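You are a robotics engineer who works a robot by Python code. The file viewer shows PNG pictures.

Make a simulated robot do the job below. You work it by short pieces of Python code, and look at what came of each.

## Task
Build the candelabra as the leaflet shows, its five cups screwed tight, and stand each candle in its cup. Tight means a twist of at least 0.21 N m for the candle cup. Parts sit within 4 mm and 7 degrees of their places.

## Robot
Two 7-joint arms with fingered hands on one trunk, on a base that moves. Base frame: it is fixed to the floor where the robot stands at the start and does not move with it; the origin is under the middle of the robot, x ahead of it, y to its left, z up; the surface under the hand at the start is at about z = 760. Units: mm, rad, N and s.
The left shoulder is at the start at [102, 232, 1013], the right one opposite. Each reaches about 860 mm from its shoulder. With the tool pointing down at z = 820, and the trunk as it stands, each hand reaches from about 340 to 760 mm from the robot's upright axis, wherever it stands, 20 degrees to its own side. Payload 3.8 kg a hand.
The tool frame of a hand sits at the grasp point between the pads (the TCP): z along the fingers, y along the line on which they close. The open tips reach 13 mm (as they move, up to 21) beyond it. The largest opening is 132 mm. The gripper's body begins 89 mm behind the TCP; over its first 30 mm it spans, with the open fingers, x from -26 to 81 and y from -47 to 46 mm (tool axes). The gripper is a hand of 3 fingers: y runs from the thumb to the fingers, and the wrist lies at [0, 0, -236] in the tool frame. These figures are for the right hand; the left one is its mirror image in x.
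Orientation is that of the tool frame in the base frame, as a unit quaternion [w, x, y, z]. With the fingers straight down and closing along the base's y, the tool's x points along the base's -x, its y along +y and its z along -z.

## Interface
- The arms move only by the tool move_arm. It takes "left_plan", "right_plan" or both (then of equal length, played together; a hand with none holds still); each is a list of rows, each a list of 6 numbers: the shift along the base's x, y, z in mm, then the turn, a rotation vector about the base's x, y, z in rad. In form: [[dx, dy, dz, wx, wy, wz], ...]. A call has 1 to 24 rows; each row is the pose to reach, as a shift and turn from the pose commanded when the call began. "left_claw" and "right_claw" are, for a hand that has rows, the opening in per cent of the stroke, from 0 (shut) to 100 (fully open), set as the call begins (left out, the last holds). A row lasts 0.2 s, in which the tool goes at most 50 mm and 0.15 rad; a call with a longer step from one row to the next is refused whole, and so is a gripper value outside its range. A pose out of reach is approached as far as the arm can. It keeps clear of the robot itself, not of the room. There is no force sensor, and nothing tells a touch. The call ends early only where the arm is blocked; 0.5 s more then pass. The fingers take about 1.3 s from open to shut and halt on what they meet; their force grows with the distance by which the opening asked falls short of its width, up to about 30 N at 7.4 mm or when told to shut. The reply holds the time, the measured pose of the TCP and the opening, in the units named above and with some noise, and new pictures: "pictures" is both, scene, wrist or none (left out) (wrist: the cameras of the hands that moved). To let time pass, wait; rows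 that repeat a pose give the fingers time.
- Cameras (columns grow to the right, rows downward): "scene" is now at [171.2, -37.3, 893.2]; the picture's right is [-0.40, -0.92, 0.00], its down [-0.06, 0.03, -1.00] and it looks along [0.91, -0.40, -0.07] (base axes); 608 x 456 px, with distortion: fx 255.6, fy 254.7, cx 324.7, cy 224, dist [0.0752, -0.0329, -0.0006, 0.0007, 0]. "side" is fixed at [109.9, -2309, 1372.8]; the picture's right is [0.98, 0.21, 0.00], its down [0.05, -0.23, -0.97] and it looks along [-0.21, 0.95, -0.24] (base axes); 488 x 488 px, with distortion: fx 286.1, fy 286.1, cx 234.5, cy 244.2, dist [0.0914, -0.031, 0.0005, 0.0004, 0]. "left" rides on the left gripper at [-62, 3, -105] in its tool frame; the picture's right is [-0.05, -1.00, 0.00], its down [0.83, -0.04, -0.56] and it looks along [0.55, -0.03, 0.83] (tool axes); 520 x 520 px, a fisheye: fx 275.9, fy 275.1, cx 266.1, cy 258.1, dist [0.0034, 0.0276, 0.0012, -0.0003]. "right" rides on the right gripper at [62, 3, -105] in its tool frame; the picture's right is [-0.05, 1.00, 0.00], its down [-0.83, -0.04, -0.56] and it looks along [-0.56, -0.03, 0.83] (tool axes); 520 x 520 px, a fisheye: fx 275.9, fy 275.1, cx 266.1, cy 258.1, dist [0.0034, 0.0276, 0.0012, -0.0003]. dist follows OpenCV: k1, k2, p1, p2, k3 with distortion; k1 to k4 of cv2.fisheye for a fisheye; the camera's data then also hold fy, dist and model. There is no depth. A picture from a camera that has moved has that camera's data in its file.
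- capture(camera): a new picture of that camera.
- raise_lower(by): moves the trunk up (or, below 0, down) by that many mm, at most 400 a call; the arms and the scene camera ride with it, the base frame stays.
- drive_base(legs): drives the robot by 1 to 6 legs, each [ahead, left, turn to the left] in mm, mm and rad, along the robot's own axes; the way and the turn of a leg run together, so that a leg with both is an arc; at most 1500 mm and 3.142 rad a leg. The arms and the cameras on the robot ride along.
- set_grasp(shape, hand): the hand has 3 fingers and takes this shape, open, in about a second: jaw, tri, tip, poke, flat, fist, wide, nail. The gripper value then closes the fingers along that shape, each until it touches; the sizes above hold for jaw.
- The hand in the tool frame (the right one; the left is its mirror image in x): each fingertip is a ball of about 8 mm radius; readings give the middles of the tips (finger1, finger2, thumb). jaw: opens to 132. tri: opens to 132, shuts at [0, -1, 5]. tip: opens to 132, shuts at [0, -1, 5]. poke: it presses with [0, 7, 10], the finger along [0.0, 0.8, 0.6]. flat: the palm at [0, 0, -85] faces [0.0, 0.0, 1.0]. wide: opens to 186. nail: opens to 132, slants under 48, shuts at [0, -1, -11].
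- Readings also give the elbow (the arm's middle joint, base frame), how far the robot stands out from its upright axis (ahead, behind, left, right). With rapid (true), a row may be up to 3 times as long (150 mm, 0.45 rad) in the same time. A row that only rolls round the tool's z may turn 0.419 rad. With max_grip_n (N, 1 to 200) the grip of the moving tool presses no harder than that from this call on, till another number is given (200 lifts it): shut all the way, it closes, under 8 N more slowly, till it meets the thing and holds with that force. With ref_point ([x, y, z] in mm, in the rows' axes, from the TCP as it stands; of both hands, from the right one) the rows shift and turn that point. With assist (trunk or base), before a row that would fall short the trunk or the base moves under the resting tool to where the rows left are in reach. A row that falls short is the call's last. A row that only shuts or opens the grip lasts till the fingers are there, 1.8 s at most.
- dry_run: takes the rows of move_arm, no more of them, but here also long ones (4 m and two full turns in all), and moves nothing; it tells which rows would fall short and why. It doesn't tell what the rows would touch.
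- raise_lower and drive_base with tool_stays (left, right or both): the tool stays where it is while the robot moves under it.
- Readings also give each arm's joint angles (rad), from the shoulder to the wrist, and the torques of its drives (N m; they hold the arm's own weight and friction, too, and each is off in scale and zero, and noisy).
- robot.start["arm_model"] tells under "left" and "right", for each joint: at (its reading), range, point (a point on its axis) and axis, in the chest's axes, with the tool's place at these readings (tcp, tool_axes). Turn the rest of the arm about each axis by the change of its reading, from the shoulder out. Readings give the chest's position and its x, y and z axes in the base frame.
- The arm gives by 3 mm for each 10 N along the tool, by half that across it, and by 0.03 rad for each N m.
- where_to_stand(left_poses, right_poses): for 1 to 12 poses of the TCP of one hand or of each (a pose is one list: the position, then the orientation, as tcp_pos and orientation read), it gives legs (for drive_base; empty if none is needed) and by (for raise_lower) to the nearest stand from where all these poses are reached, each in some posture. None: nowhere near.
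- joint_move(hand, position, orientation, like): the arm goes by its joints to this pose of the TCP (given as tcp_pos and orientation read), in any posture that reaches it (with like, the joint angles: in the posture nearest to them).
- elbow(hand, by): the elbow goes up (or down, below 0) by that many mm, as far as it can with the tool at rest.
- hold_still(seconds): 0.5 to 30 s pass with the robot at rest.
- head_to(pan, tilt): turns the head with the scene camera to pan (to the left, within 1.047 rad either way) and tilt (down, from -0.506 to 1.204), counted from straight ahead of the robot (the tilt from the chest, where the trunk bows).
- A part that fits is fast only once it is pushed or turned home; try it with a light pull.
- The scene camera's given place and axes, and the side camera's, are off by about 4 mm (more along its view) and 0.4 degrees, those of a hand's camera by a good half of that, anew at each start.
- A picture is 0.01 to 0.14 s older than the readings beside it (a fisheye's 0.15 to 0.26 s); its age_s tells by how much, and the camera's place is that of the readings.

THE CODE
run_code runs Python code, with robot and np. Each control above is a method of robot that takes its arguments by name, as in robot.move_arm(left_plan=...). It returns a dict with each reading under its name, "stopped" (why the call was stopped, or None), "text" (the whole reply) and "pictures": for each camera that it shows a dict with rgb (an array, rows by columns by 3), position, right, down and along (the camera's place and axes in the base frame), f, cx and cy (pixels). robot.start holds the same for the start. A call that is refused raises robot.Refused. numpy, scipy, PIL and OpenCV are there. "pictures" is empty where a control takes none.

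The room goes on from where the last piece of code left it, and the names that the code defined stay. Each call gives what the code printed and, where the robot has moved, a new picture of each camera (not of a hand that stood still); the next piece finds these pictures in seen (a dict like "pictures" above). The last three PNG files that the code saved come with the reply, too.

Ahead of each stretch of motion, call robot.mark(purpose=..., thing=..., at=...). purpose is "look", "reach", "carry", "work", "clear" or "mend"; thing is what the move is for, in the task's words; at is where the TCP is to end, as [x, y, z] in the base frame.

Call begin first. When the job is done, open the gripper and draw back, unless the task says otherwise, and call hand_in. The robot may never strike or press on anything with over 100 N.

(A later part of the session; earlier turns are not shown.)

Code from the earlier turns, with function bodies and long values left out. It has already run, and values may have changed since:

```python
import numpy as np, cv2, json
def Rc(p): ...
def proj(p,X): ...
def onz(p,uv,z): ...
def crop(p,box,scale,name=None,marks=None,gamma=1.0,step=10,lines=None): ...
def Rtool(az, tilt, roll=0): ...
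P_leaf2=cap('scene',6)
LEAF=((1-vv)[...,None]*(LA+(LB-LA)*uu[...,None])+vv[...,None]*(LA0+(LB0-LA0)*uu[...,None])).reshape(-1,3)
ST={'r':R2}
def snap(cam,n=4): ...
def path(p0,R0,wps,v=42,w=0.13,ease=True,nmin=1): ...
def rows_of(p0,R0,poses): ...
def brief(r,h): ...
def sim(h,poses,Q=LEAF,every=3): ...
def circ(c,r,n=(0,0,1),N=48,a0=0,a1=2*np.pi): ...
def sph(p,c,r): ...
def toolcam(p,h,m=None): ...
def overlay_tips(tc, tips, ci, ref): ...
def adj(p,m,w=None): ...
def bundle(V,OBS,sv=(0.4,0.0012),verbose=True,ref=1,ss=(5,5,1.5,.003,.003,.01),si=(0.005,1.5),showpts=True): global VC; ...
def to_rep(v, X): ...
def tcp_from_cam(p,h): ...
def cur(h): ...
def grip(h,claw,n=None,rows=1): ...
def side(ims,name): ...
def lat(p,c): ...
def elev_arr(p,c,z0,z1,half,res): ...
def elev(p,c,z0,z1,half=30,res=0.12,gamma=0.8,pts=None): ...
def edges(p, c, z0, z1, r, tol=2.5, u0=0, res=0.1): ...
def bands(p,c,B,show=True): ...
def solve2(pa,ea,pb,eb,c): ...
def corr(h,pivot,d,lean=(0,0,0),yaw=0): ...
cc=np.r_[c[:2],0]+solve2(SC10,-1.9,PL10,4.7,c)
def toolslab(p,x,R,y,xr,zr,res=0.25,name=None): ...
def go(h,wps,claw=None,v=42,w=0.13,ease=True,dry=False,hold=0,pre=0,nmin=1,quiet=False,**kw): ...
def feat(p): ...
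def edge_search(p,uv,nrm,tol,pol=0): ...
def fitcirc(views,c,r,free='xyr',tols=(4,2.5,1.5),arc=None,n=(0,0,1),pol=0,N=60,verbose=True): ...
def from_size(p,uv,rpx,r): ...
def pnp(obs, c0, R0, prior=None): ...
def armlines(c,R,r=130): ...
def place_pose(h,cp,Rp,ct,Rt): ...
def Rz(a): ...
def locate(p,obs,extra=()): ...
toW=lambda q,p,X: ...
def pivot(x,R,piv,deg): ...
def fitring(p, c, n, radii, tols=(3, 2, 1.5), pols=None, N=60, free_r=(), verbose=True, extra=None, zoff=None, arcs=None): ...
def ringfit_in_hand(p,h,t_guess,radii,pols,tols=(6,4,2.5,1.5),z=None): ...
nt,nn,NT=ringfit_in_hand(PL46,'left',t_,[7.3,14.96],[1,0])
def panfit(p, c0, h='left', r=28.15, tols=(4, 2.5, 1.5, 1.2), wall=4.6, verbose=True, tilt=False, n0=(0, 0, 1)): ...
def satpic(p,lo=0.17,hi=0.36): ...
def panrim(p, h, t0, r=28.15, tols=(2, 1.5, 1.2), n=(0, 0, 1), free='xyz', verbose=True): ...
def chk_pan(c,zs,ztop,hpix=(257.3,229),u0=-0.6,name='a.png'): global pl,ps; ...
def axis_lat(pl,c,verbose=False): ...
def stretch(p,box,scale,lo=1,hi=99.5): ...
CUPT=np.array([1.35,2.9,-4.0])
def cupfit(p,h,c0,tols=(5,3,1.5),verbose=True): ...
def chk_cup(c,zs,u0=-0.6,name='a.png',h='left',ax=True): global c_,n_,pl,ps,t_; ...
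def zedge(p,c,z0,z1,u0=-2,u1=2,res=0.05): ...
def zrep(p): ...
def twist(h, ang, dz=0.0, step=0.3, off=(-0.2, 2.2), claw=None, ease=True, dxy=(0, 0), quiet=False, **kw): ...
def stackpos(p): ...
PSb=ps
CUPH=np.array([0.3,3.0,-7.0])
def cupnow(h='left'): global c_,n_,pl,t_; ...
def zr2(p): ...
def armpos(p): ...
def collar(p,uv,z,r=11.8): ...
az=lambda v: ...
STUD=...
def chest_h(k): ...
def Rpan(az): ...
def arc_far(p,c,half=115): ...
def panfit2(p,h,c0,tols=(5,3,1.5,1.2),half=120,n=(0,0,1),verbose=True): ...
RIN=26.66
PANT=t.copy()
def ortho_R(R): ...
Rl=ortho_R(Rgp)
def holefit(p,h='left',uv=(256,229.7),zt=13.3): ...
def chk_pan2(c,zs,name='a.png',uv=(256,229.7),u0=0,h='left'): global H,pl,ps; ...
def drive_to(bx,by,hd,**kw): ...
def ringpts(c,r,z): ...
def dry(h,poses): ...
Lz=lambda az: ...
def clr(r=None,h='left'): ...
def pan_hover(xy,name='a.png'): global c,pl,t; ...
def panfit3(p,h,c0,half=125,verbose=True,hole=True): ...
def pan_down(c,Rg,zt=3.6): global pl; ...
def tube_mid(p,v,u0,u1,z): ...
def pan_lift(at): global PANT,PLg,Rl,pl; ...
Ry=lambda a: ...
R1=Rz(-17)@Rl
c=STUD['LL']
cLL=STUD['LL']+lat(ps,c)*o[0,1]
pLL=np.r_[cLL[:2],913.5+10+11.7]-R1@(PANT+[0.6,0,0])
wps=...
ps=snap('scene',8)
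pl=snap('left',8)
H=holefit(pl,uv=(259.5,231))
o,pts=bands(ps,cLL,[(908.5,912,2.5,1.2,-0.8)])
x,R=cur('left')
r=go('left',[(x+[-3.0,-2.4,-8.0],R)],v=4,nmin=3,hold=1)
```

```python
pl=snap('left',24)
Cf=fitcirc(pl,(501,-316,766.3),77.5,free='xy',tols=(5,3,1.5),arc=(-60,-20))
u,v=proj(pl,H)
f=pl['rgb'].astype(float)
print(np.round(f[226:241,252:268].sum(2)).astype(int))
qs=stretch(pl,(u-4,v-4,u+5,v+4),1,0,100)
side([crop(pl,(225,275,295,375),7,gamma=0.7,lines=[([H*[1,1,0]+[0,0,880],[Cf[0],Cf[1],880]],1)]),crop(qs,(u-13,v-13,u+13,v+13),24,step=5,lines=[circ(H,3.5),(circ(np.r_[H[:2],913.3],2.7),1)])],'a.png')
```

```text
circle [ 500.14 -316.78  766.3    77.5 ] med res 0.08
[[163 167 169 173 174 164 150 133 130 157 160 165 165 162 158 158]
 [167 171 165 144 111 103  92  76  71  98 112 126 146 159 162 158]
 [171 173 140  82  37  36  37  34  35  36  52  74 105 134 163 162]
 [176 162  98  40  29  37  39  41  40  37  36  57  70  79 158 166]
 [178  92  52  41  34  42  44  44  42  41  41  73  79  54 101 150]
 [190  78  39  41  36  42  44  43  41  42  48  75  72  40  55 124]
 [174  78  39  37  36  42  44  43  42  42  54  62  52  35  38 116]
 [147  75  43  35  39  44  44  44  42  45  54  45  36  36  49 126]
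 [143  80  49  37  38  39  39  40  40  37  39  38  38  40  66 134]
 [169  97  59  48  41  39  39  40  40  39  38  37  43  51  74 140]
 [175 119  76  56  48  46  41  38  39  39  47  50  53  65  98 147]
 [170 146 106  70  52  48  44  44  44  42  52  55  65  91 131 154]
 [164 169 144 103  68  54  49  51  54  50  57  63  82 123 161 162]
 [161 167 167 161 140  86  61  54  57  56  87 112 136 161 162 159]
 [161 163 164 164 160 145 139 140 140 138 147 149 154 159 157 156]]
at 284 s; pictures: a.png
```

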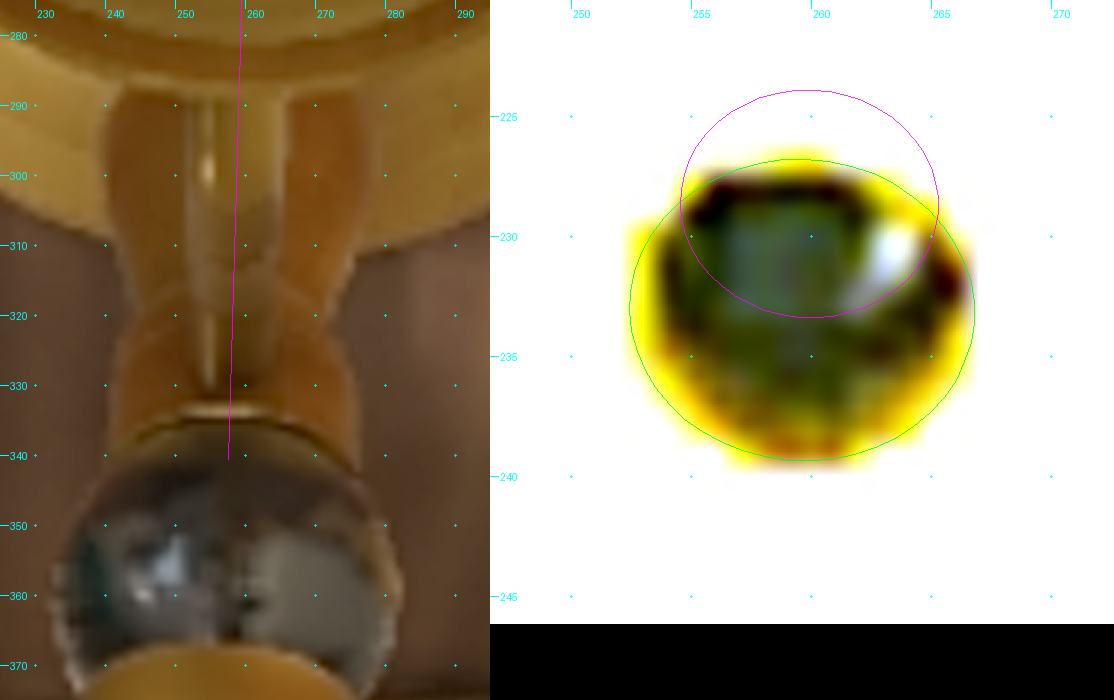

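```python
cLL=np.array([513.7,-189.2,900.7])
r=robot.move_arm(left_plan=[[0,0,-2,0,0,0],[0,0,-4,0,0,0],[0,0,-6,0,0,0],[0,0,-7.5,0,0,0]]); ST['r']=r; brief(r,'left')
chk_pan2(cLL,913.3,uv=(259.5,232))
```

```text
left t 285.4 stop None tcp [ 515.7 -186.4  923.4] z [-0.017  0.001 -1.   ] y [-0.992  0.121  0.017] w 46.6 
   q [ 2.32  1.76 -1.99  2.42 -1.4   1.28  1.16] elb [411.0, 81.2, 1241.5] leafclear 53 tau [4.07, -3.32, 2.13, -0.25, -0.25, 0.05, 0.02]
   NOTE ["left joints allow a turn about the tool's z of: [4.014, -1.745]"]
circle [ 512.89 -189.22  910.37    3.5 ] med res 0.2
hole tool [ 2.35  0.28 13.31]
tcp [ 513.7  -186.92  923.67]
at 285 s; pictures: scene, left, side, a.png
```

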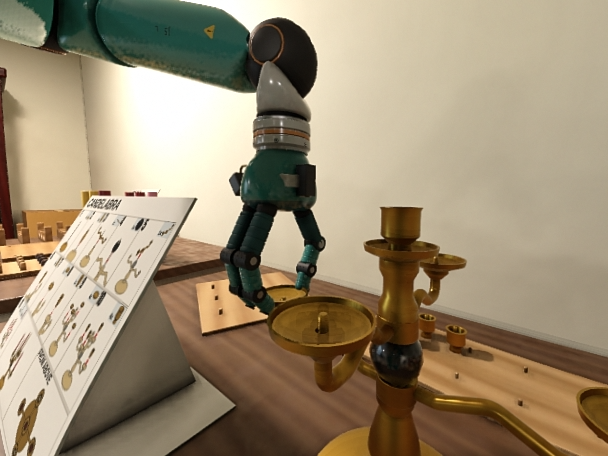

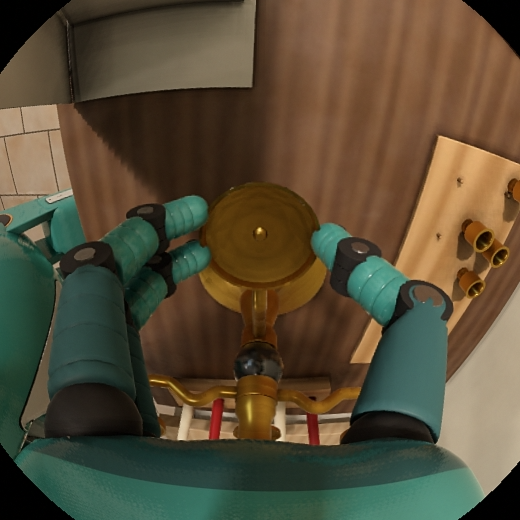

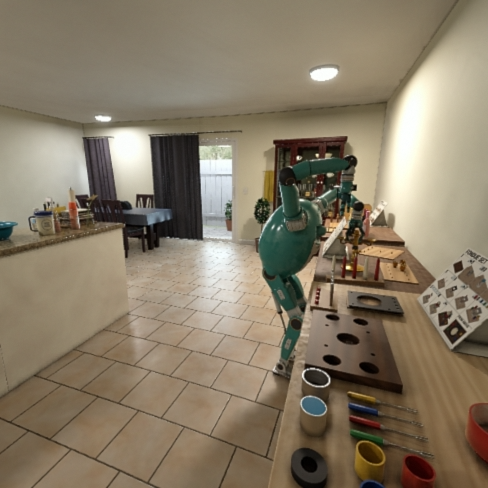

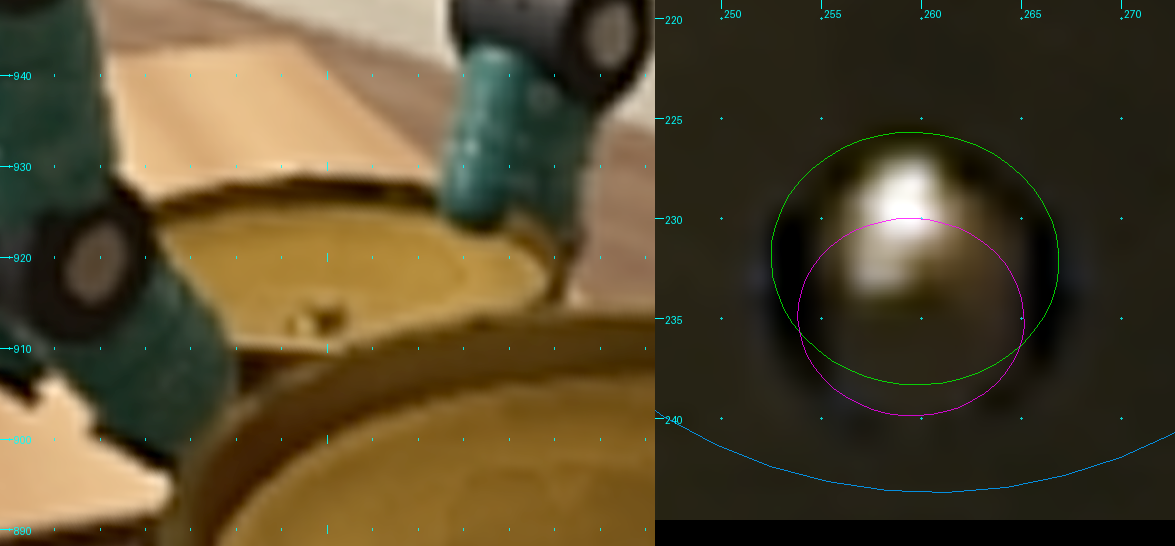

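```python
r=robot.move_arm(left_plan=[[0,0,-2.5,0,0,0],[0,0,-5,0,0,0],[0,0,-7.3,0,0,0]]); ST['r']=r; brief(r,'left')
robot.mark(purpose='clear',thing='drip pan',at=[514.,-186.,955.])
r=grip('left',48)
x,R=cur('left')
r=go('left',[(x+[0,0,36],R)],v=14,nmin=3)
pl=snap('left',10); ps=snap('scene',8); PL_LL=pl; PS_LL2=ps
cp,tp=panfit3(pl,'left',np.r_[cLL[:2],912.3],half=150)
u,v=proj(pl,cp)
side([elev(ps,cLL,890,960,half=36,res=0.12),crop(pl,(u-60,v-55,u+60,v+55),5,gamma=0.7,lines=[circ(cp,RIN)],marks=[np.r_[cp[:2],913.3],np.r_[cp[:2],903.5]])],'a.png')
```

```text
left t 286.3 stop None tcp [ 515.7 -187.3  917.5] z [-0.02   0.001 -1.   ] y [-0.992  0.123  0.02 ] w 46.4 
   q [ 2.3   1.75 -2.    2.42 -1.42  1.27  1.16] elb [410.3, 76.9, 1240.8] leafclear 53 tau [3.69, -3.04, 1.6, -0.05, -0.17, 0.07, -0.01]
   NOTE ["left joints allow a turn about the tool's z of: [4.014, -1.745]"]
left t 287.4 stop None tcp [ 515.4 -186.5  917.3] z [-0.02   0.001 -1.   ] y [-0.992  0.123  0.02 ] w 62.8 
   q [ 2.3   1.75 -2.    2.42 -1.42  1.26  1.16] elb [408.8, 79.5, 1241.0] leafclear 53 tau [4.22, -3.33, 2.12, -0.13, -0.15, 0.08, -0.02]
   NOTE ["left joints allow a turn about the tool's z of: [4.014, -1.745]"]
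   tips [[-12.1, 39.3, 4.6], [12.0, 39.1, 6.1], [1.3, -41.2, 3.8]]
left t 288.6 stop None tcp [ 514.5 -188.9  953.3] z [-0.02   0.001 -1.   ] y [-0.992  0.123  0.02 ] w 63.0 
   q [ 2.36  1.78 -1.92  2.4  -1.31  1.37  1.14] elb [403.1, 82.3, 1241.7] leafclear 57 tau [4.07, -3.82, 2.08, -0.78, -0.13, 0.08, 0.04]
   NOTE ["left joints allow a turn about the tool's z of: [4.014, -1.745]"]
circle [ 514.61 -188.12  914.6    26.66] med res 0.21
  pan in tool [ 1.18 -0.83 36.84] start [ 514.2 -189.2  912.3]
at 289 s; pictures: scene, left, side, a.png
```

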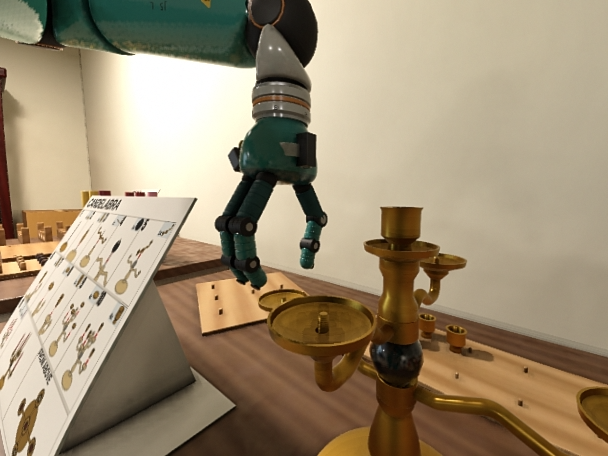

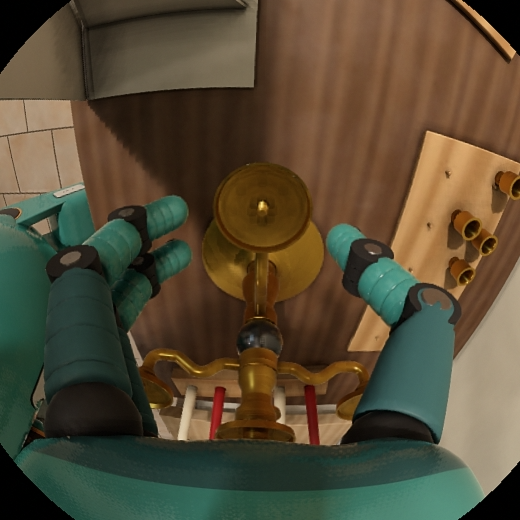

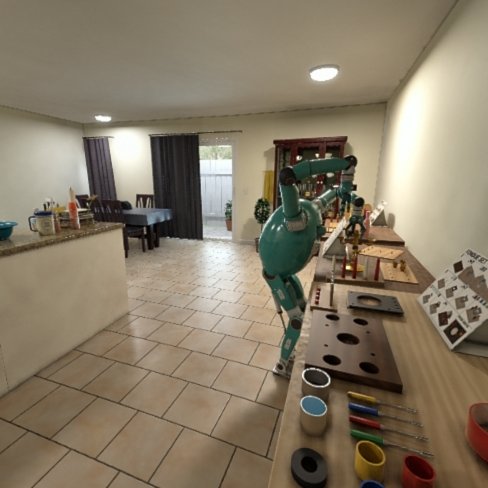

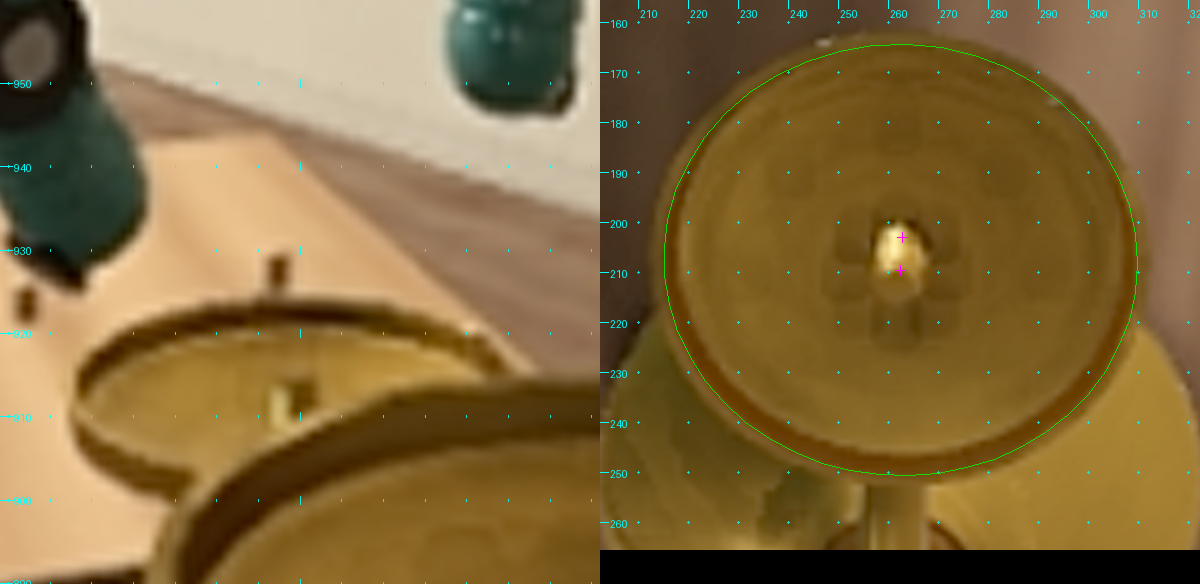

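```python
CUPS={}
for n,uv in dict(c1=(514,186),c4=(470,229),c2=(489,245),c3=(466,274)).items():
    c0=onz(pl,uv,802.6); C=fitcirc(pl,c0,12.47,free='xy',tols=(3,1.5),pol=1,verbose=False); CUPS[n]=C[:3]; print(n,c0.round(1),C.round(1))
side([crop(pl,(430,155,520,300),6,gamma=0.7,lines=[circ(c,12.47) for c in CUPS.values()]),crop(ps,(130,170,260,300),5,marks=[[457,-104,1020]])],'a.png')
print(CUPT,CUPH)
# stud offset within the pan
STUD['LL']=np.array([514.0,-188.8,900.7])
```

```text
c1 [ 817.3 -207.4  802.6] [ 821.2 -210.9  802.6   12.5]
c4 [ 761.6 -267.1  802.6] [ 764.6 -266.8  802.6   12.5]
c2 [ 806.2 -292.   802.6] [ 805.3 -292.6  802.6   12.5]
c3 [ 783.  -338.3  802.6] [ 784.9 -343.   802.6   12.5]
[ 1.35  2.9  -4.  ] [ 0.3  3.  -7. ]
at 289 s; pictures: a.png
```

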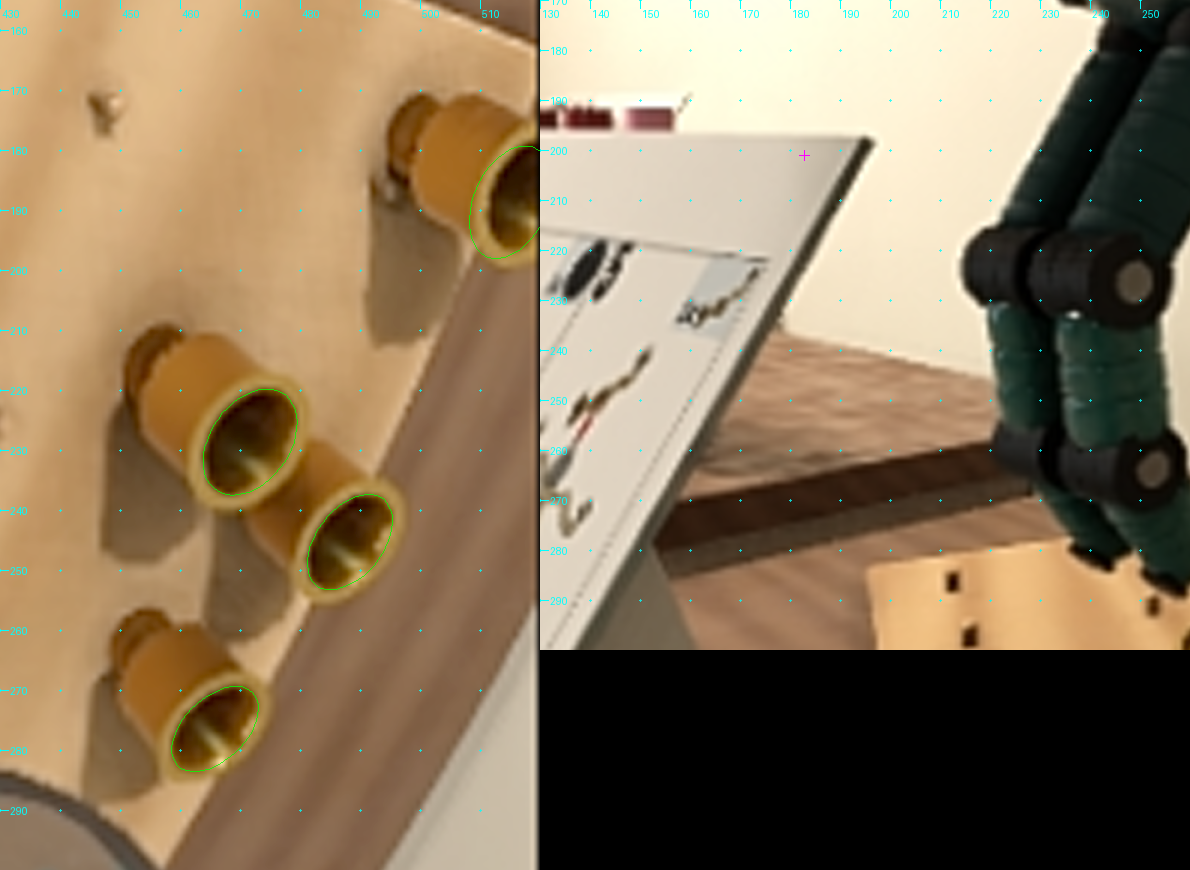

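```python
cands={k:v for k,v in globals().items() if isinstance(v,dict) and 'rgb' in v and 'position' in v}
X0=np.array([465,-110,1020.])
ok=[]
for k,p in cands.items():
    try:
        Y=(X0-p['position'])@Rc(p); uv=proj(p,X0); h_,w_=p['rgb'].shape[:2]
        if Y[2]>0 and 10<uv[0]<w_-10 and 10<uv[1]<h_-10 and np.arctan2(np.hypot(*Y[:2]),Y[2])<1.0: ok.append(k); print(k,p['position'].round(),uv.round())
    except Exception as e: pass
print(LEAF[:3],LEAF.max(0),LEAF.min(0))
```

```text
P_leaf [177.  20. 890.] [537.  52.]
PR0 [ 253. -304. 1175.] [458. 334.]
PL0 [ 586.    6. 1092.] [452. 369.]
PS0 [  110. -2309.  1373.] [347. 223.]
SC0 [171. -37. 893.] [278.  92.]
P_leaf2 [ 194.   20. 1022.] [534. 199.]
PR1 [ 256. -303. 1295.] [416. 268.]
PS1 [ 340. -131. 1022.] [183. 200.]
SC2 [ 342. -125. 1022.] [199. 202.]
PL2 [ 671. -341. 1212.] [182. 364.]
pl1 [ 585.    8. 1210.] [391. 255.]
pl2 [ 669. -339. 1212.] [181. 362.]
ps [ 301. -370. 1025.] [194. 201.]
PL3 [ 820.  270. 1082.] [193. 433.]
PL4 [737. 421. 923.] [114. 394.]
tc0 [ -62.    3. -105.] [285. 218.]
tc1 [ -57.    2. -106.] [283. 217.]
pl4 [737. 425. 920.] [113. 397.]
PL5 [745. 380. 853.] [ 99. 432.]
PL6 [745. 380. 853.] [ 98. 432.]
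SC7 [ 339. -132. 1021.] [181. 197.]
SC8 [ 339. -132. 1021.] [181. 197.]
SC9 [ 340. -132. 1023.] [181. 203.]
SC10 [ 340. -132. 1023.] [180. 203.]
PL12 [910. 206. 930.] [117. 466.]
SC12 [ 340. -132. 1021.] [181. 199.]
pl3 [ 823.  271. 1081.] [191. 435.]
PL15 [895. 187. 907.] [110. 482.]
PL16 [907. 150. 854.] [ 83. 458.]
SC21 [ 341. -132. 1027.] [182. 213.]
SC22 [ 341. -132. 1027.] [182. 213.]
SC23 [ 341. -132. 1027.] [182. 213.]
SC24 [ 341. -132. 1027.] [182. 212.]
SC26 [ 340. -131. 1024.] [183. 204.]
PL27 [668. 214. 934.] [111. 475.]
SC30 [ 340. -131. 1021.] [183. 198.]
SC31 [ 340. -131. 1021.] [183. 198.]
SC32 [ 340. -131. 1021.] [183. 198.]
SC33 [ 341. -131. 1024.] [183. 205.]
SC34 [ 341. -131. 1024.] [183. 205.]
SC35 [ 341. -131. 1025.] [183. 207.]
SC39 [ 341. -131. 1023.] [183. 202.]
SC40 [ 341. -132. 1023.] [182. 202.]
SC41 [ 341. -132. 1023.] [182. 202.]
SC42 [ 341. -132. 1023.] [182. 202.]
SC43 [ 341. -131. 1023.] [183. 203.]
psb [ 341. -134. 1020.] [175. 196.]
PSa [ 340. -131. 1023.] [183. 202.]
PSb [ 340. -132. 1023.] [182. 202.]
PLa [ 454. -355. 1116.] [473. 365.]
pd [  110. -2309.  1373.] [347. 223.]
PS_LL [ 301. -370. 1027.] [194. 203.]
PS_LL2 [ 301. -370. 1025.] [194. 201.]
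[[ 457.    -104.    1020.   ]
 [ 458.483  -90.172 1019.931]
 [ 459.966  -76.345 1019.862]] [ 500.  312. 1020.] [ 320. -104.  762.]
at 289 s; pictures: none, as the robot has not moved
```

```python
side([crop(PSb,(140,170,220,240),6,marks=[X0]),crop(P_leaf2,(500,165,580,235),6,marks=[X0]),crop(ps,(170,170,230,240),6,marks=[X0])],'a.png')
```

```text
at 289 s; pictures: a.png
```

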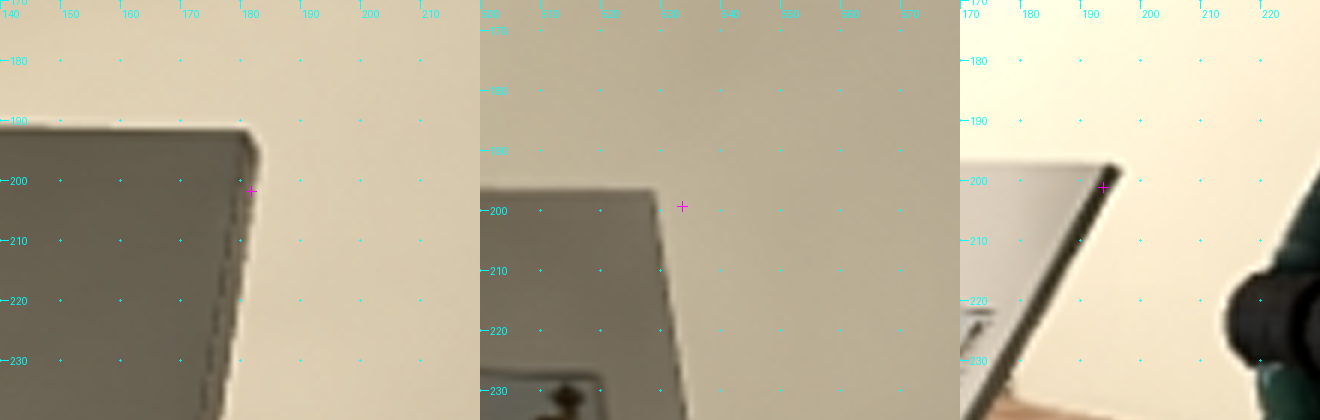

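```python
c1=np.array([820.5,-209.5,802.6]); Rg=Rtool(-45,0,180)
pg=c1-Rg@CUPT
x,R=cur('left')
wps=[(x+[40,-2,6],Rz(5)@R),(np.array([740,-205,915.]),Rtool(-55,0,180)),(pg+[0,0,42],Rg)]
dry('left',[(pg+[0,0,42],Rg),(pg,Rg)])
robot.mark(purpose='reach',thing='candle cup',at=[float(v) for v in pg])
r=go('left',wps,claw=35,hold=2)
pl=snap('left',6)
c_,n_,t_=cupfit(pl,'left',c1,tols=(9,5,3,1.5))
u,v=proj(pl,c_); crop(pl,(u-80,v-60,u+80,v+80),4,'a.png',gamma=0.7,lines=[circ(c_,12.47,n_),circ(c_,16.2,n_)]); clr()
```

```text
every row is in reach

left t 291.4 stop None tcp [ 818.8 -204.2  844. ] z [-0.004 -0.    -1.   ] y [-0.707 -0.707  0.003] w 46.7 
   q [ 1.97  1.02 -2.01  0.97 -1.01  1.19  1.25] elb [554.8, -99.4, 1176.1] leafclear 94 tau [14.6, 2.95, 1.24, -1.68, -0.25, -0.04, 0.02]
   NOTE ["left joints allow a turn about the tool's z of: [4.189, -1.92]"]
ring [ 822.33 -212.54  802.87] n [0.006 0.005 1.   ] r [16.2  12.47] med res 0.12
   cup in tool [ 8.8   1.67 41.13] n tool [-0.002 -0.004 -1.   ]
clear of candelabra 173 leaflet 94
at 291 s; pictures: scene, left, side, a.png
```

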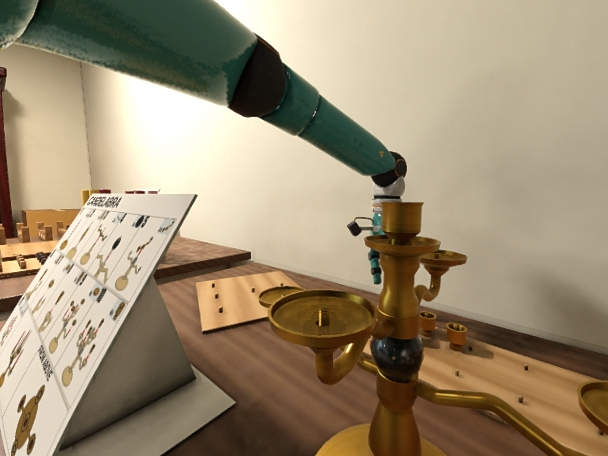

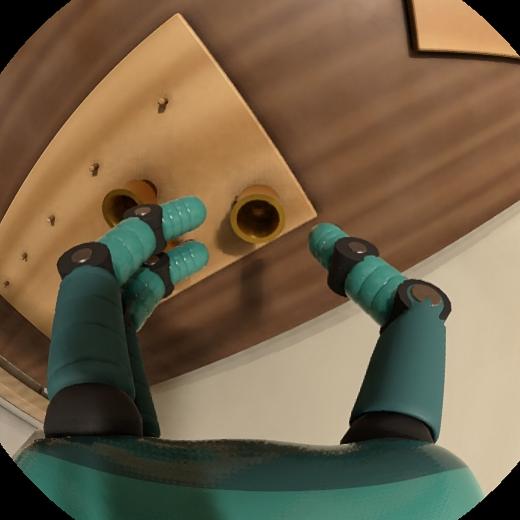

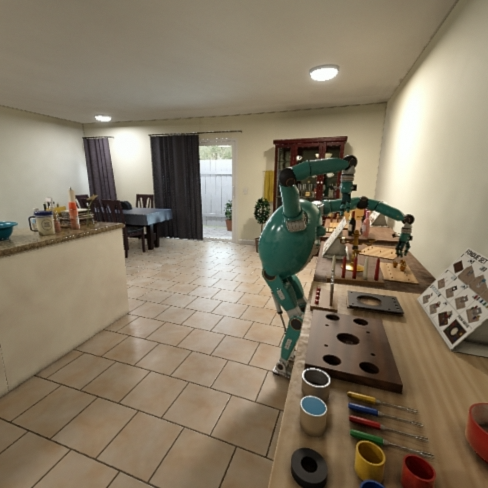

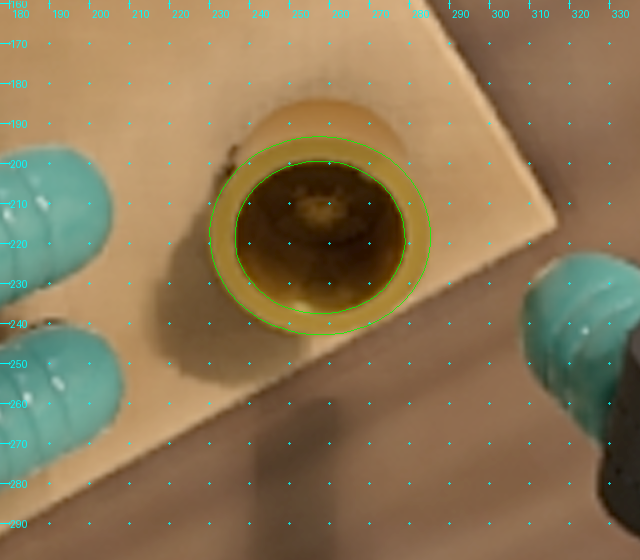

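```python
def cup_down(c,Rg,tz=-4.0):
    global pl,c_,n_,t_
    pg=np.r_[c[:2],c[2]]-Rg@np.array([CUPT[0],CUPT[1],tz])
    r=go('left',[(pg+[0,0,22],Rg),(pg+[0,0,8],Rg),(pg,Rg)],v=14,nmin=4,hold=1)
    pl=snap('left',6); c_,n_,t_=cupfit(pl,'left',c,tols=(6,4,2,1.5))
    u,v=proj(pl,c_); crop(pl,(u-80,v-70,u+80,v+70),4,'a.png',gamma=0.7,lines=[circ(c_,12.47,n_),circ(c_,16.2,n_)]); clr()
cup_down(c_.copy(),Rg)
```

```text
left t 292.7 stop None tcp [ 828.9 -212.3  797.8] z [ 0.003  0.003 -1.   ] y [-0.706 -0.708 -0.004] w 46.7 
   q [ 1.87  0.92 -1.99  0.85 -1.    1.14  1.22] elb [566.2, -118.3, 1143.2] leafclear 74 tau [13.97, 3.6, 0.8, -2.32, -0.22, -0.04, -0.05]
   NOTE ["left joints allow a turn about the tool's z of: [4.189, -1.92]"]
ring [ 823.04 -211.47  802.91] n [ 0.009 -0.004  1.   ] r [16.2  12.47] med res 0.13
   cup in tool [-3.78  3.56 -5.85] n tool [ 0.01  -0.008 -1.   ]
clear of candelabra 151 leaflet 74
at 293 s; pictures: scene, left, side, a.png
```

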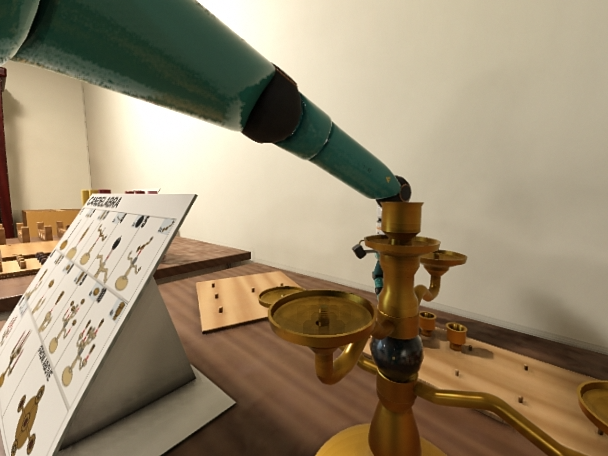

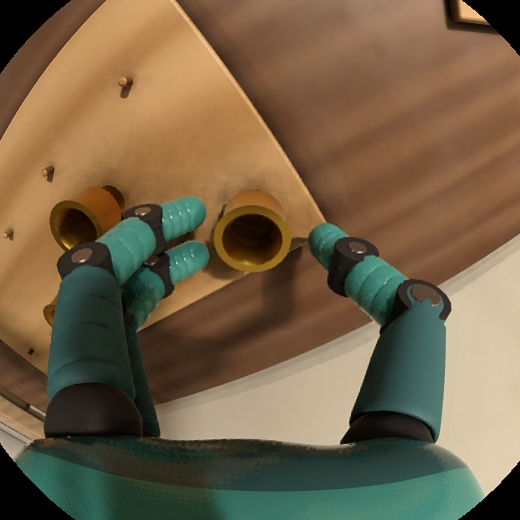

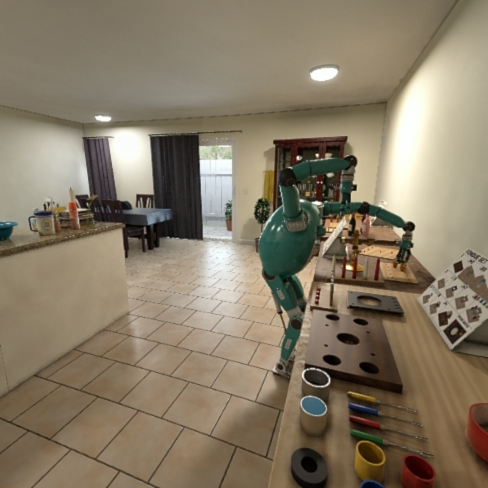

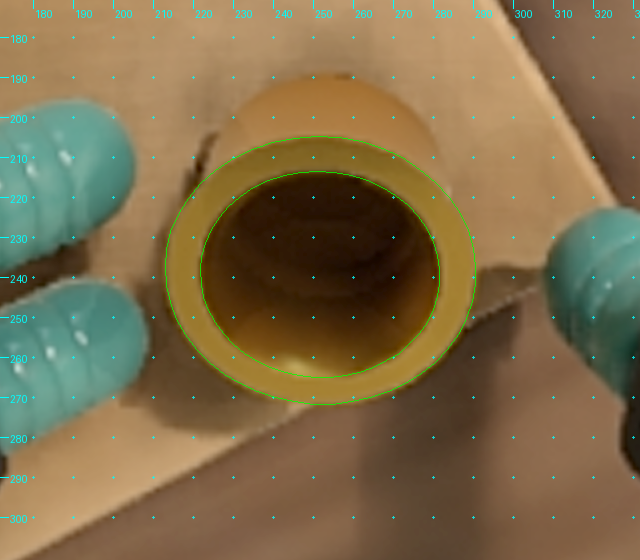

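```python
x,R=cur('left'); d=R@(t_-CUPT); print(d)
r=go('left',[(x+d,R)],v=3,nmin=2,hold=1)
d=cupnow(); print(t_)
```

```text
[-4.109  3.15   1.845]
left t 293.7 stop None tcp [ 823.  -207.8  799.3] z [ 0.006  0.004 -1.   ] y [-0.706 -0.708 -0.007] w 46.7 
   q [ 1.88  0.95 -2.    0.89 -1.01  1.13  1.23] elb [563.2, -113.2, 1146.2] leafclear 76 tau [14.76, 3.55, 0.88, -1.86, -0.23, 0.03, -0.01]
   NOTE ["left joints allow a turn about the tool's z of: [4.189, -1.92]"]
ring [ 820.81 -212.    803.44] n [ 0.006 -0.003  1.   ] r [16.2  12.47] med res 0.12
   cup in tool [ 0.92  3.83 -5.77] n tool [ 0.006 -0.008 -1.   ]
[ 0.921  3.835 -5.774]
at 294 s; pictures: scene, left, side
```

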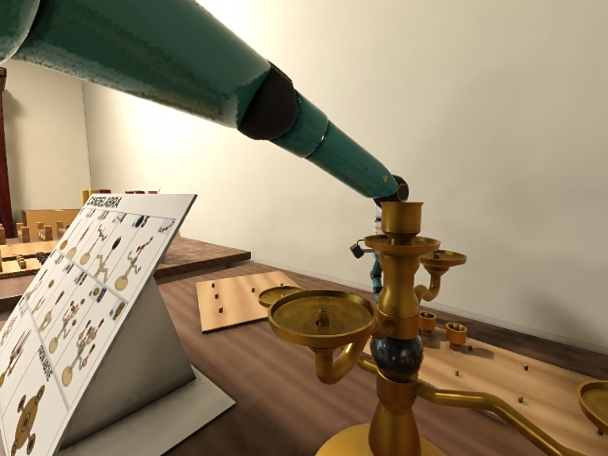

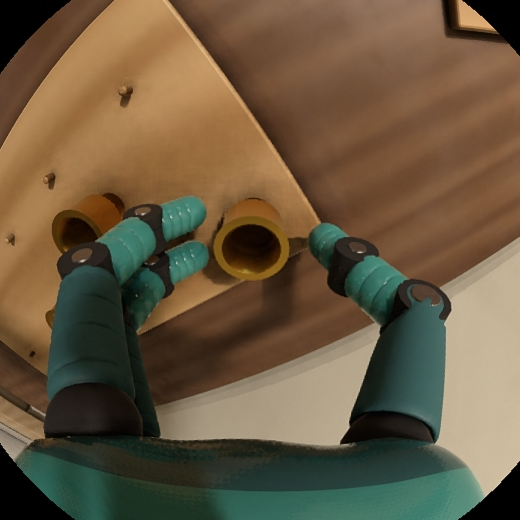

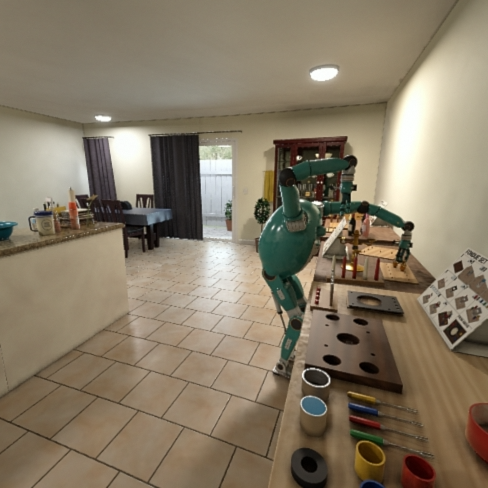

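```python
def cup_lift(at):
    global pl,c_,n_,t_,NT
    r=grip('left',0,12)
    if r['left_width']>23.5: r=grip('left',0,12)
    if not 19<r['left_width']<24: print('BAD WIDTH'); return
    robot.mark(purpose='carry',thing='candle cup',at=[float(v) for v in at])
    r=robot.move_arm(left_plan=[[0,0,4,0,0,0],[0,0,12,0,0,0],[0,0,22,0,0,0]]); ST['r']=r; brief(r,'left')
    pl=snap('left',8); x,R=tcp_from_cam(pl,'left'); c_,n_,t_=cupfit(pl,'left',x+R@(t_*[0,0,1]+[0.5,3,-1]),tols=(6,4,2,1.5)); NT=n_@R
    u,v=proj(pl,c_); crop(pl,(u-80,v-70,u+80,v+70),4,'a.png',gamma=0.7,lines=[circ(c_,12.47,n_),circ(c_,16.2,n_)])
cup_lift(STUD['LL']+[0,0,35])
```

```text
left t 295.6 stop None tcp [ 823.  -207.8  799.1] z [ 0.006  0.004 -1.   ] y [-0.707 -0.707 -0.007] w 23.4 
   q [ 1.88  0.95 -2.    0.89 -1.01  1.13  1.23] elb [563.2, -113.2, 1146.2] leafclear 76 tau [14.52, 3.2, 1.03, -2.13, -0.2, 0.09, 0.0]
   NOTE ["left joints allow a turn about the tool's z of: [4.189, -1.92]"]
   tips [[-12.0, 19.2, 5.2], [11.6, 19.9, 5.2], [0.3, -19.1, 3.9]]
left t 296.7 stop None tcp [ 823.7 -209.4  820.4] z [ 0.006  0.004 -1.   ] y [-0.707 -0.707 -0.007] w 22.2 
   q [ 1.92  0.98 -2.    0.93 -1.02  1.16  1.25] elb [560.2, -107.8, 1162.7] leafclear 85 tau [15.28, 3.61, 1.22, -1.87, -0.21, 0.15, 0.0]
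   NOTE ["left joints allow a turn about the tool's z of: [4.189, -1.92]"]
ring [ 820.37 -210.86  825.25] n [-0.005 -0.007  1.   ] r [16.2  12.47] med res 0.12
   cup in tool [ 1.42  3.88 -5.58] n tool [ 0.001  0.001 -1.   ]
at 297 s; pictures: scene, left, side, a.png
```

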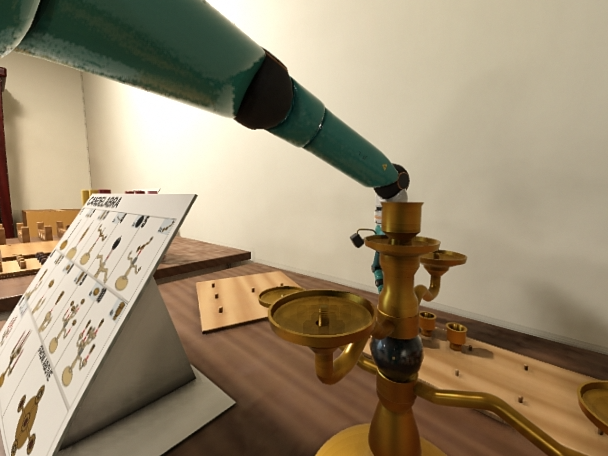

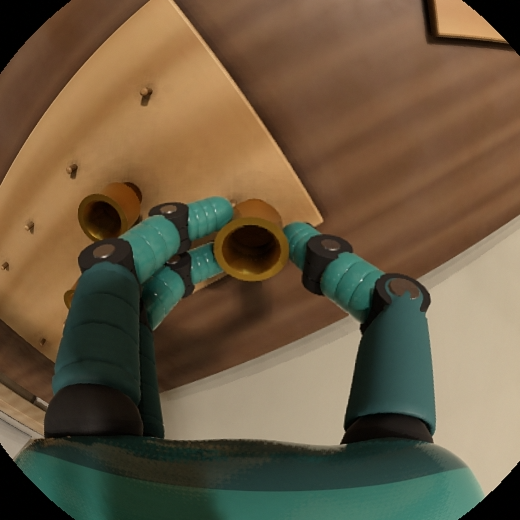

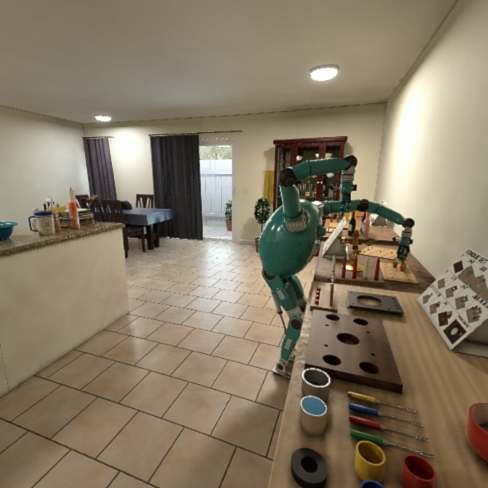

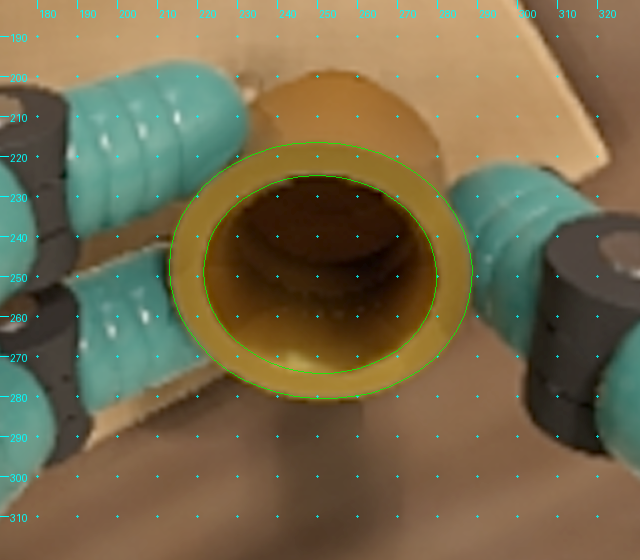

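```python
R1=Rtool(-35,0,180); cS=STUD['LL'].copy(); zs=913.3
p1=np.r_[cS[:2],zs+22+37.4]-R1@t_
x,R=cur('left')
wps=[(x+[-15,2,45],R),(np.array([690,-200,950.]),Rtool(-40,0,180)),(p1+[30,0,6],R1),(p1,R1)]
r=go('left',wps,hold=4)
def look_cup(cS,zs,name='a.png',zr=(-25,75)):
    global ps,pl,c_,n_,t_
    ps=snap('scene',10); pl=snap('left',10); x,R=tcp_from_cam(pl,'left')
    c_,n_,t_=cupfit(pl,'left',x+R@t_,tols=(3,2,1.5)); zb=c_[2]-37.4
    u,v=proj(pl,np.r_[cS[:2],zs])
    side([elev(ps,cS,zs+zr[0],zs+zr[1],half=36,res=0.14),crop(pl,(u-60,v-60,u+60,v+80),5,gamma=0.7,lines=[circ(np.r_[cS[:2],zs-1],RIN),(circ(np.r_[c_[:2]-37.4*n_[:2],zs],2.7),1)])],name)
    print('tcp',x.round(2),'zb',round(zb,1),'bottom',(c_-37.4*n_).round(2))
look_cup(cS,zs)
```

```text
left t 299.6 stop None tcp [ 515.9 -188.   965.3] z [ 0.001 -0.004 -1.   ] y [-0.574 -0.819  0.003] w 22.1 
   q [ 2.56  1.79 -2.08  2.4  -1.29  1.38  2.21] elb [398.5, 81.4, 1249.2] leafclear 60 tau [3.54, -5.57, 2.15, -1.06, -0.14, 0.03, -0.04]
   NOTE ["left joints allow a turn about the tool's z of: [5.236, -0.698]"]
ring [ 514.95 -191.69  968.96] n [ 0.009 -0.009  1.   ] r [16.2  12.47] med res 0.14
   cup in tool [ 1.49  3.74 -5.91] n tool [ 0.013  0.007 -1.   ]
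tcp [ 515.86 -187.8   963.03] zb 931.6 bottom [ 514.61 -191.36  931.56]
at 300 s; pictures: scene, left, side, a.png
```

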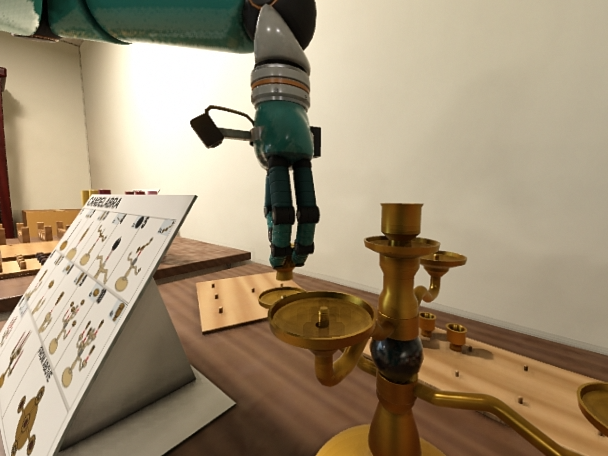

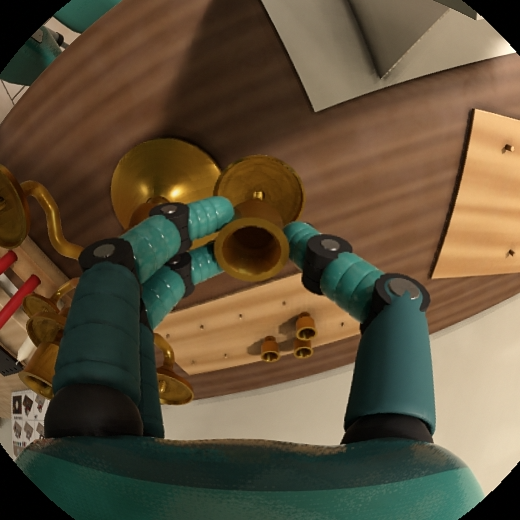

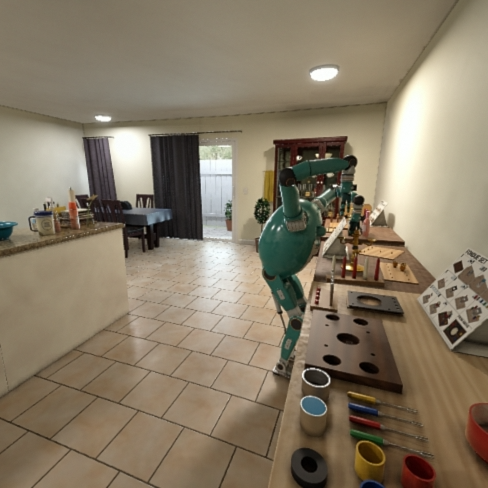

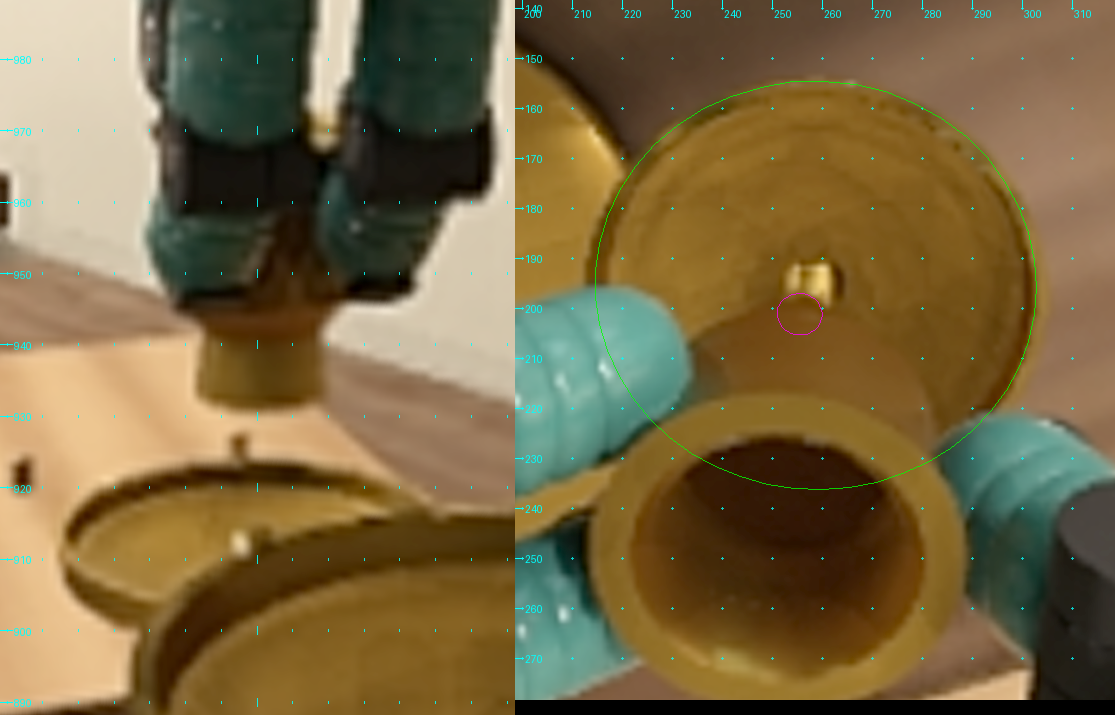

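```python
zb=c_[2]-37.4
o,pts=bands(ps,cS,[(zb+2,zb+5,9.0,2.0,0.3),(911.5,913,2.6,1.0,-0.8)])
o2,pts2=bands(PS_LL2,cS,[(909.5,912.5,2.6,1.2,-0.8)])
cp,tp=panfit3(pl,'left',np.r_[cS[:2],912.3],half=100)
Cp=fitcirc(pl,np.r_[cS[:2],912.3],RIN,free='xy',tols=(1.5,1,0.9),arc=arc_far(pl,cS,100),pol=1)
L=lat(pl,cS); print('lat hand',L.round(2),'pan',L@(Cp[:3]-cS),'cup top',L@(c_-cS),'cup bottom',L@(c_-37.4*n_-cS))
u,v=proj(pl,np.r_[cS[:2],908]); qs=stretch(pl,(u-10,v-8,u+10,v+8),1)
side([elev(ps,cS,900,945,half=32,res=0.1,pts=pts),crop(qs,(u-14,v-10,u+14,v+12),20,step=5,lines=[circ(np.r_[Cp[:2],903.5],3.5),(circ(np.r_[Cp[:2],913.3],2.7),1)])],'a.png')
```

```text
scene lat [ 0.65 -0.76  0.  ] z935:0.37(r9.0) z912:-0.66(r2.8)
scene lat [ 0.65 -0.76  0.  ] z911:-0.83(r2.5)
circle [ 513.93 -188.98  913.09   26.66] med res 0.27
  pan in tool [-0.94  1.8  49.95] start [ 514.5 -189.3  912.3]
circle [ 514.35 -189.16  912.3    26.66] med res 0.2
lat hand [-0.59 -0.81  0.  ] pan 0.08556158563362114 cup top 1.775785176290175 cup bottom 1.7169265096525383
at 300 s; pictures: a.png
```

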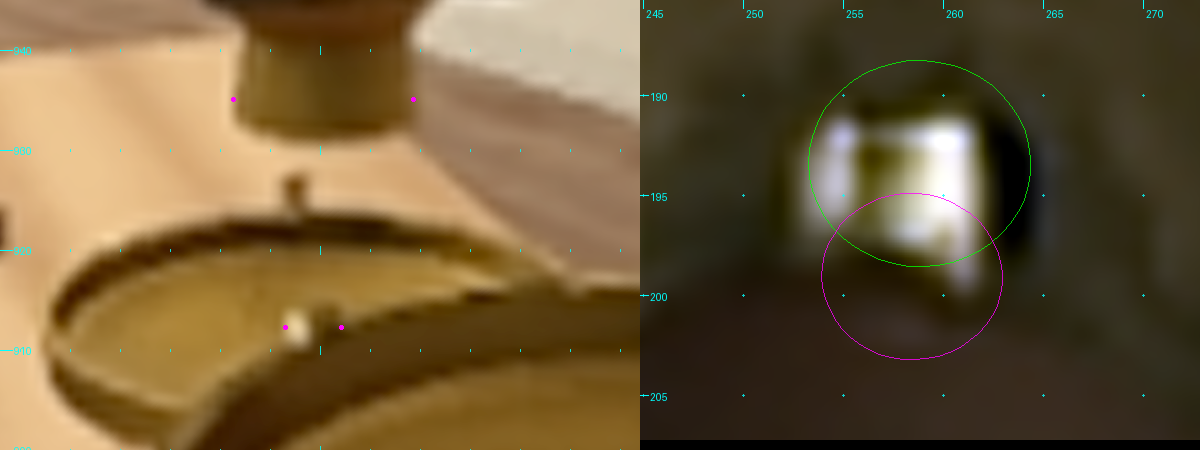

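```python
x,R=cur('left')
r=go('left',[(x+[-0.2,1.4,-16.5],R)],v=6,nmin=3,hold=2)
def meas_cup(cS,zs,stud_s,stud_h,name='a.png',half=100,zpan=None):
    # stud_s: stud's lateral place in the scene view; stud_h: stud minus pan centre (3-vector)
    global ps,pl,c_,n_,t_,Cp
    ps=snap('scene',10); pl=snap('left',10); x,R=tcp_from_cam(pl,'left')
    c_,n_,t_=cupfit(pl,'left',x+R@t_,tols=(3,2,1.5)); zb=c_[2]-37.4; zp=zs-1 if zpan is None else zpan
    o,pts=bands(ps,cS,[(zb+2.5,zb+5.5,9.0,2.2,stud_s)])
    Cp=np.r_[cS[:2],zp]
    for tol in (2.5,1.2,0.9): Cp=fitcirc(pl,Cp[:3],RIN,free='xy',tols=(tol,),arc=arc_near(pl,cS,half),pol=1,verbose=tol==0.9)
    L=lat(pl,cS); st=Cp[:3]+stud_h; ax=-R[:,2]*0.5+n_*0.5; bot=c_-37.4*ax
    eh=L@(st-bot); es=stud_s-o[0,1]; d=solve2(ps,es,pl,eh,cS)
    print('tcp',x.round(2),'zb',round(zb,1),'err scene',round(es,2),'err hand',round(eh,2),'-> d',d.round(2),' hand-only d',(st-bot)[:2].round(2))
    u,v=proj(pl,np.r_[cS[:2],zs])
    side([elev(ps,cS,zs-22,zs+40,half=34,res=0.11,pts=pts),crop(pl,(u-60,v-55,u+60,v+60),5,gamma=0.7,lines=[circ(Cp[:3],RIN),(circ(c_,16.2,n_),1)])],name)
    return d
```

```text
left t 300.9 stop None tcp [ 516.1 -186.3  952.4] z [-0.002 -0.006 -1.   ] y [-0.574 -0.819  0.006] w 22.1 
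   q [ 2.52  1.79 -2.09  2.41 -1.33  1.35  2.21] elb [397.9, 84.5, 1247.6] leafclear 54 tau [3.78, -5.13, 2.36, -0.4, -0.18, 0.08, 0.0]
   NOTE ["left joints allow a turn about the tool's z of: [5.236, -0.698]"]
at 301 s; pictures: scene, left, side
```

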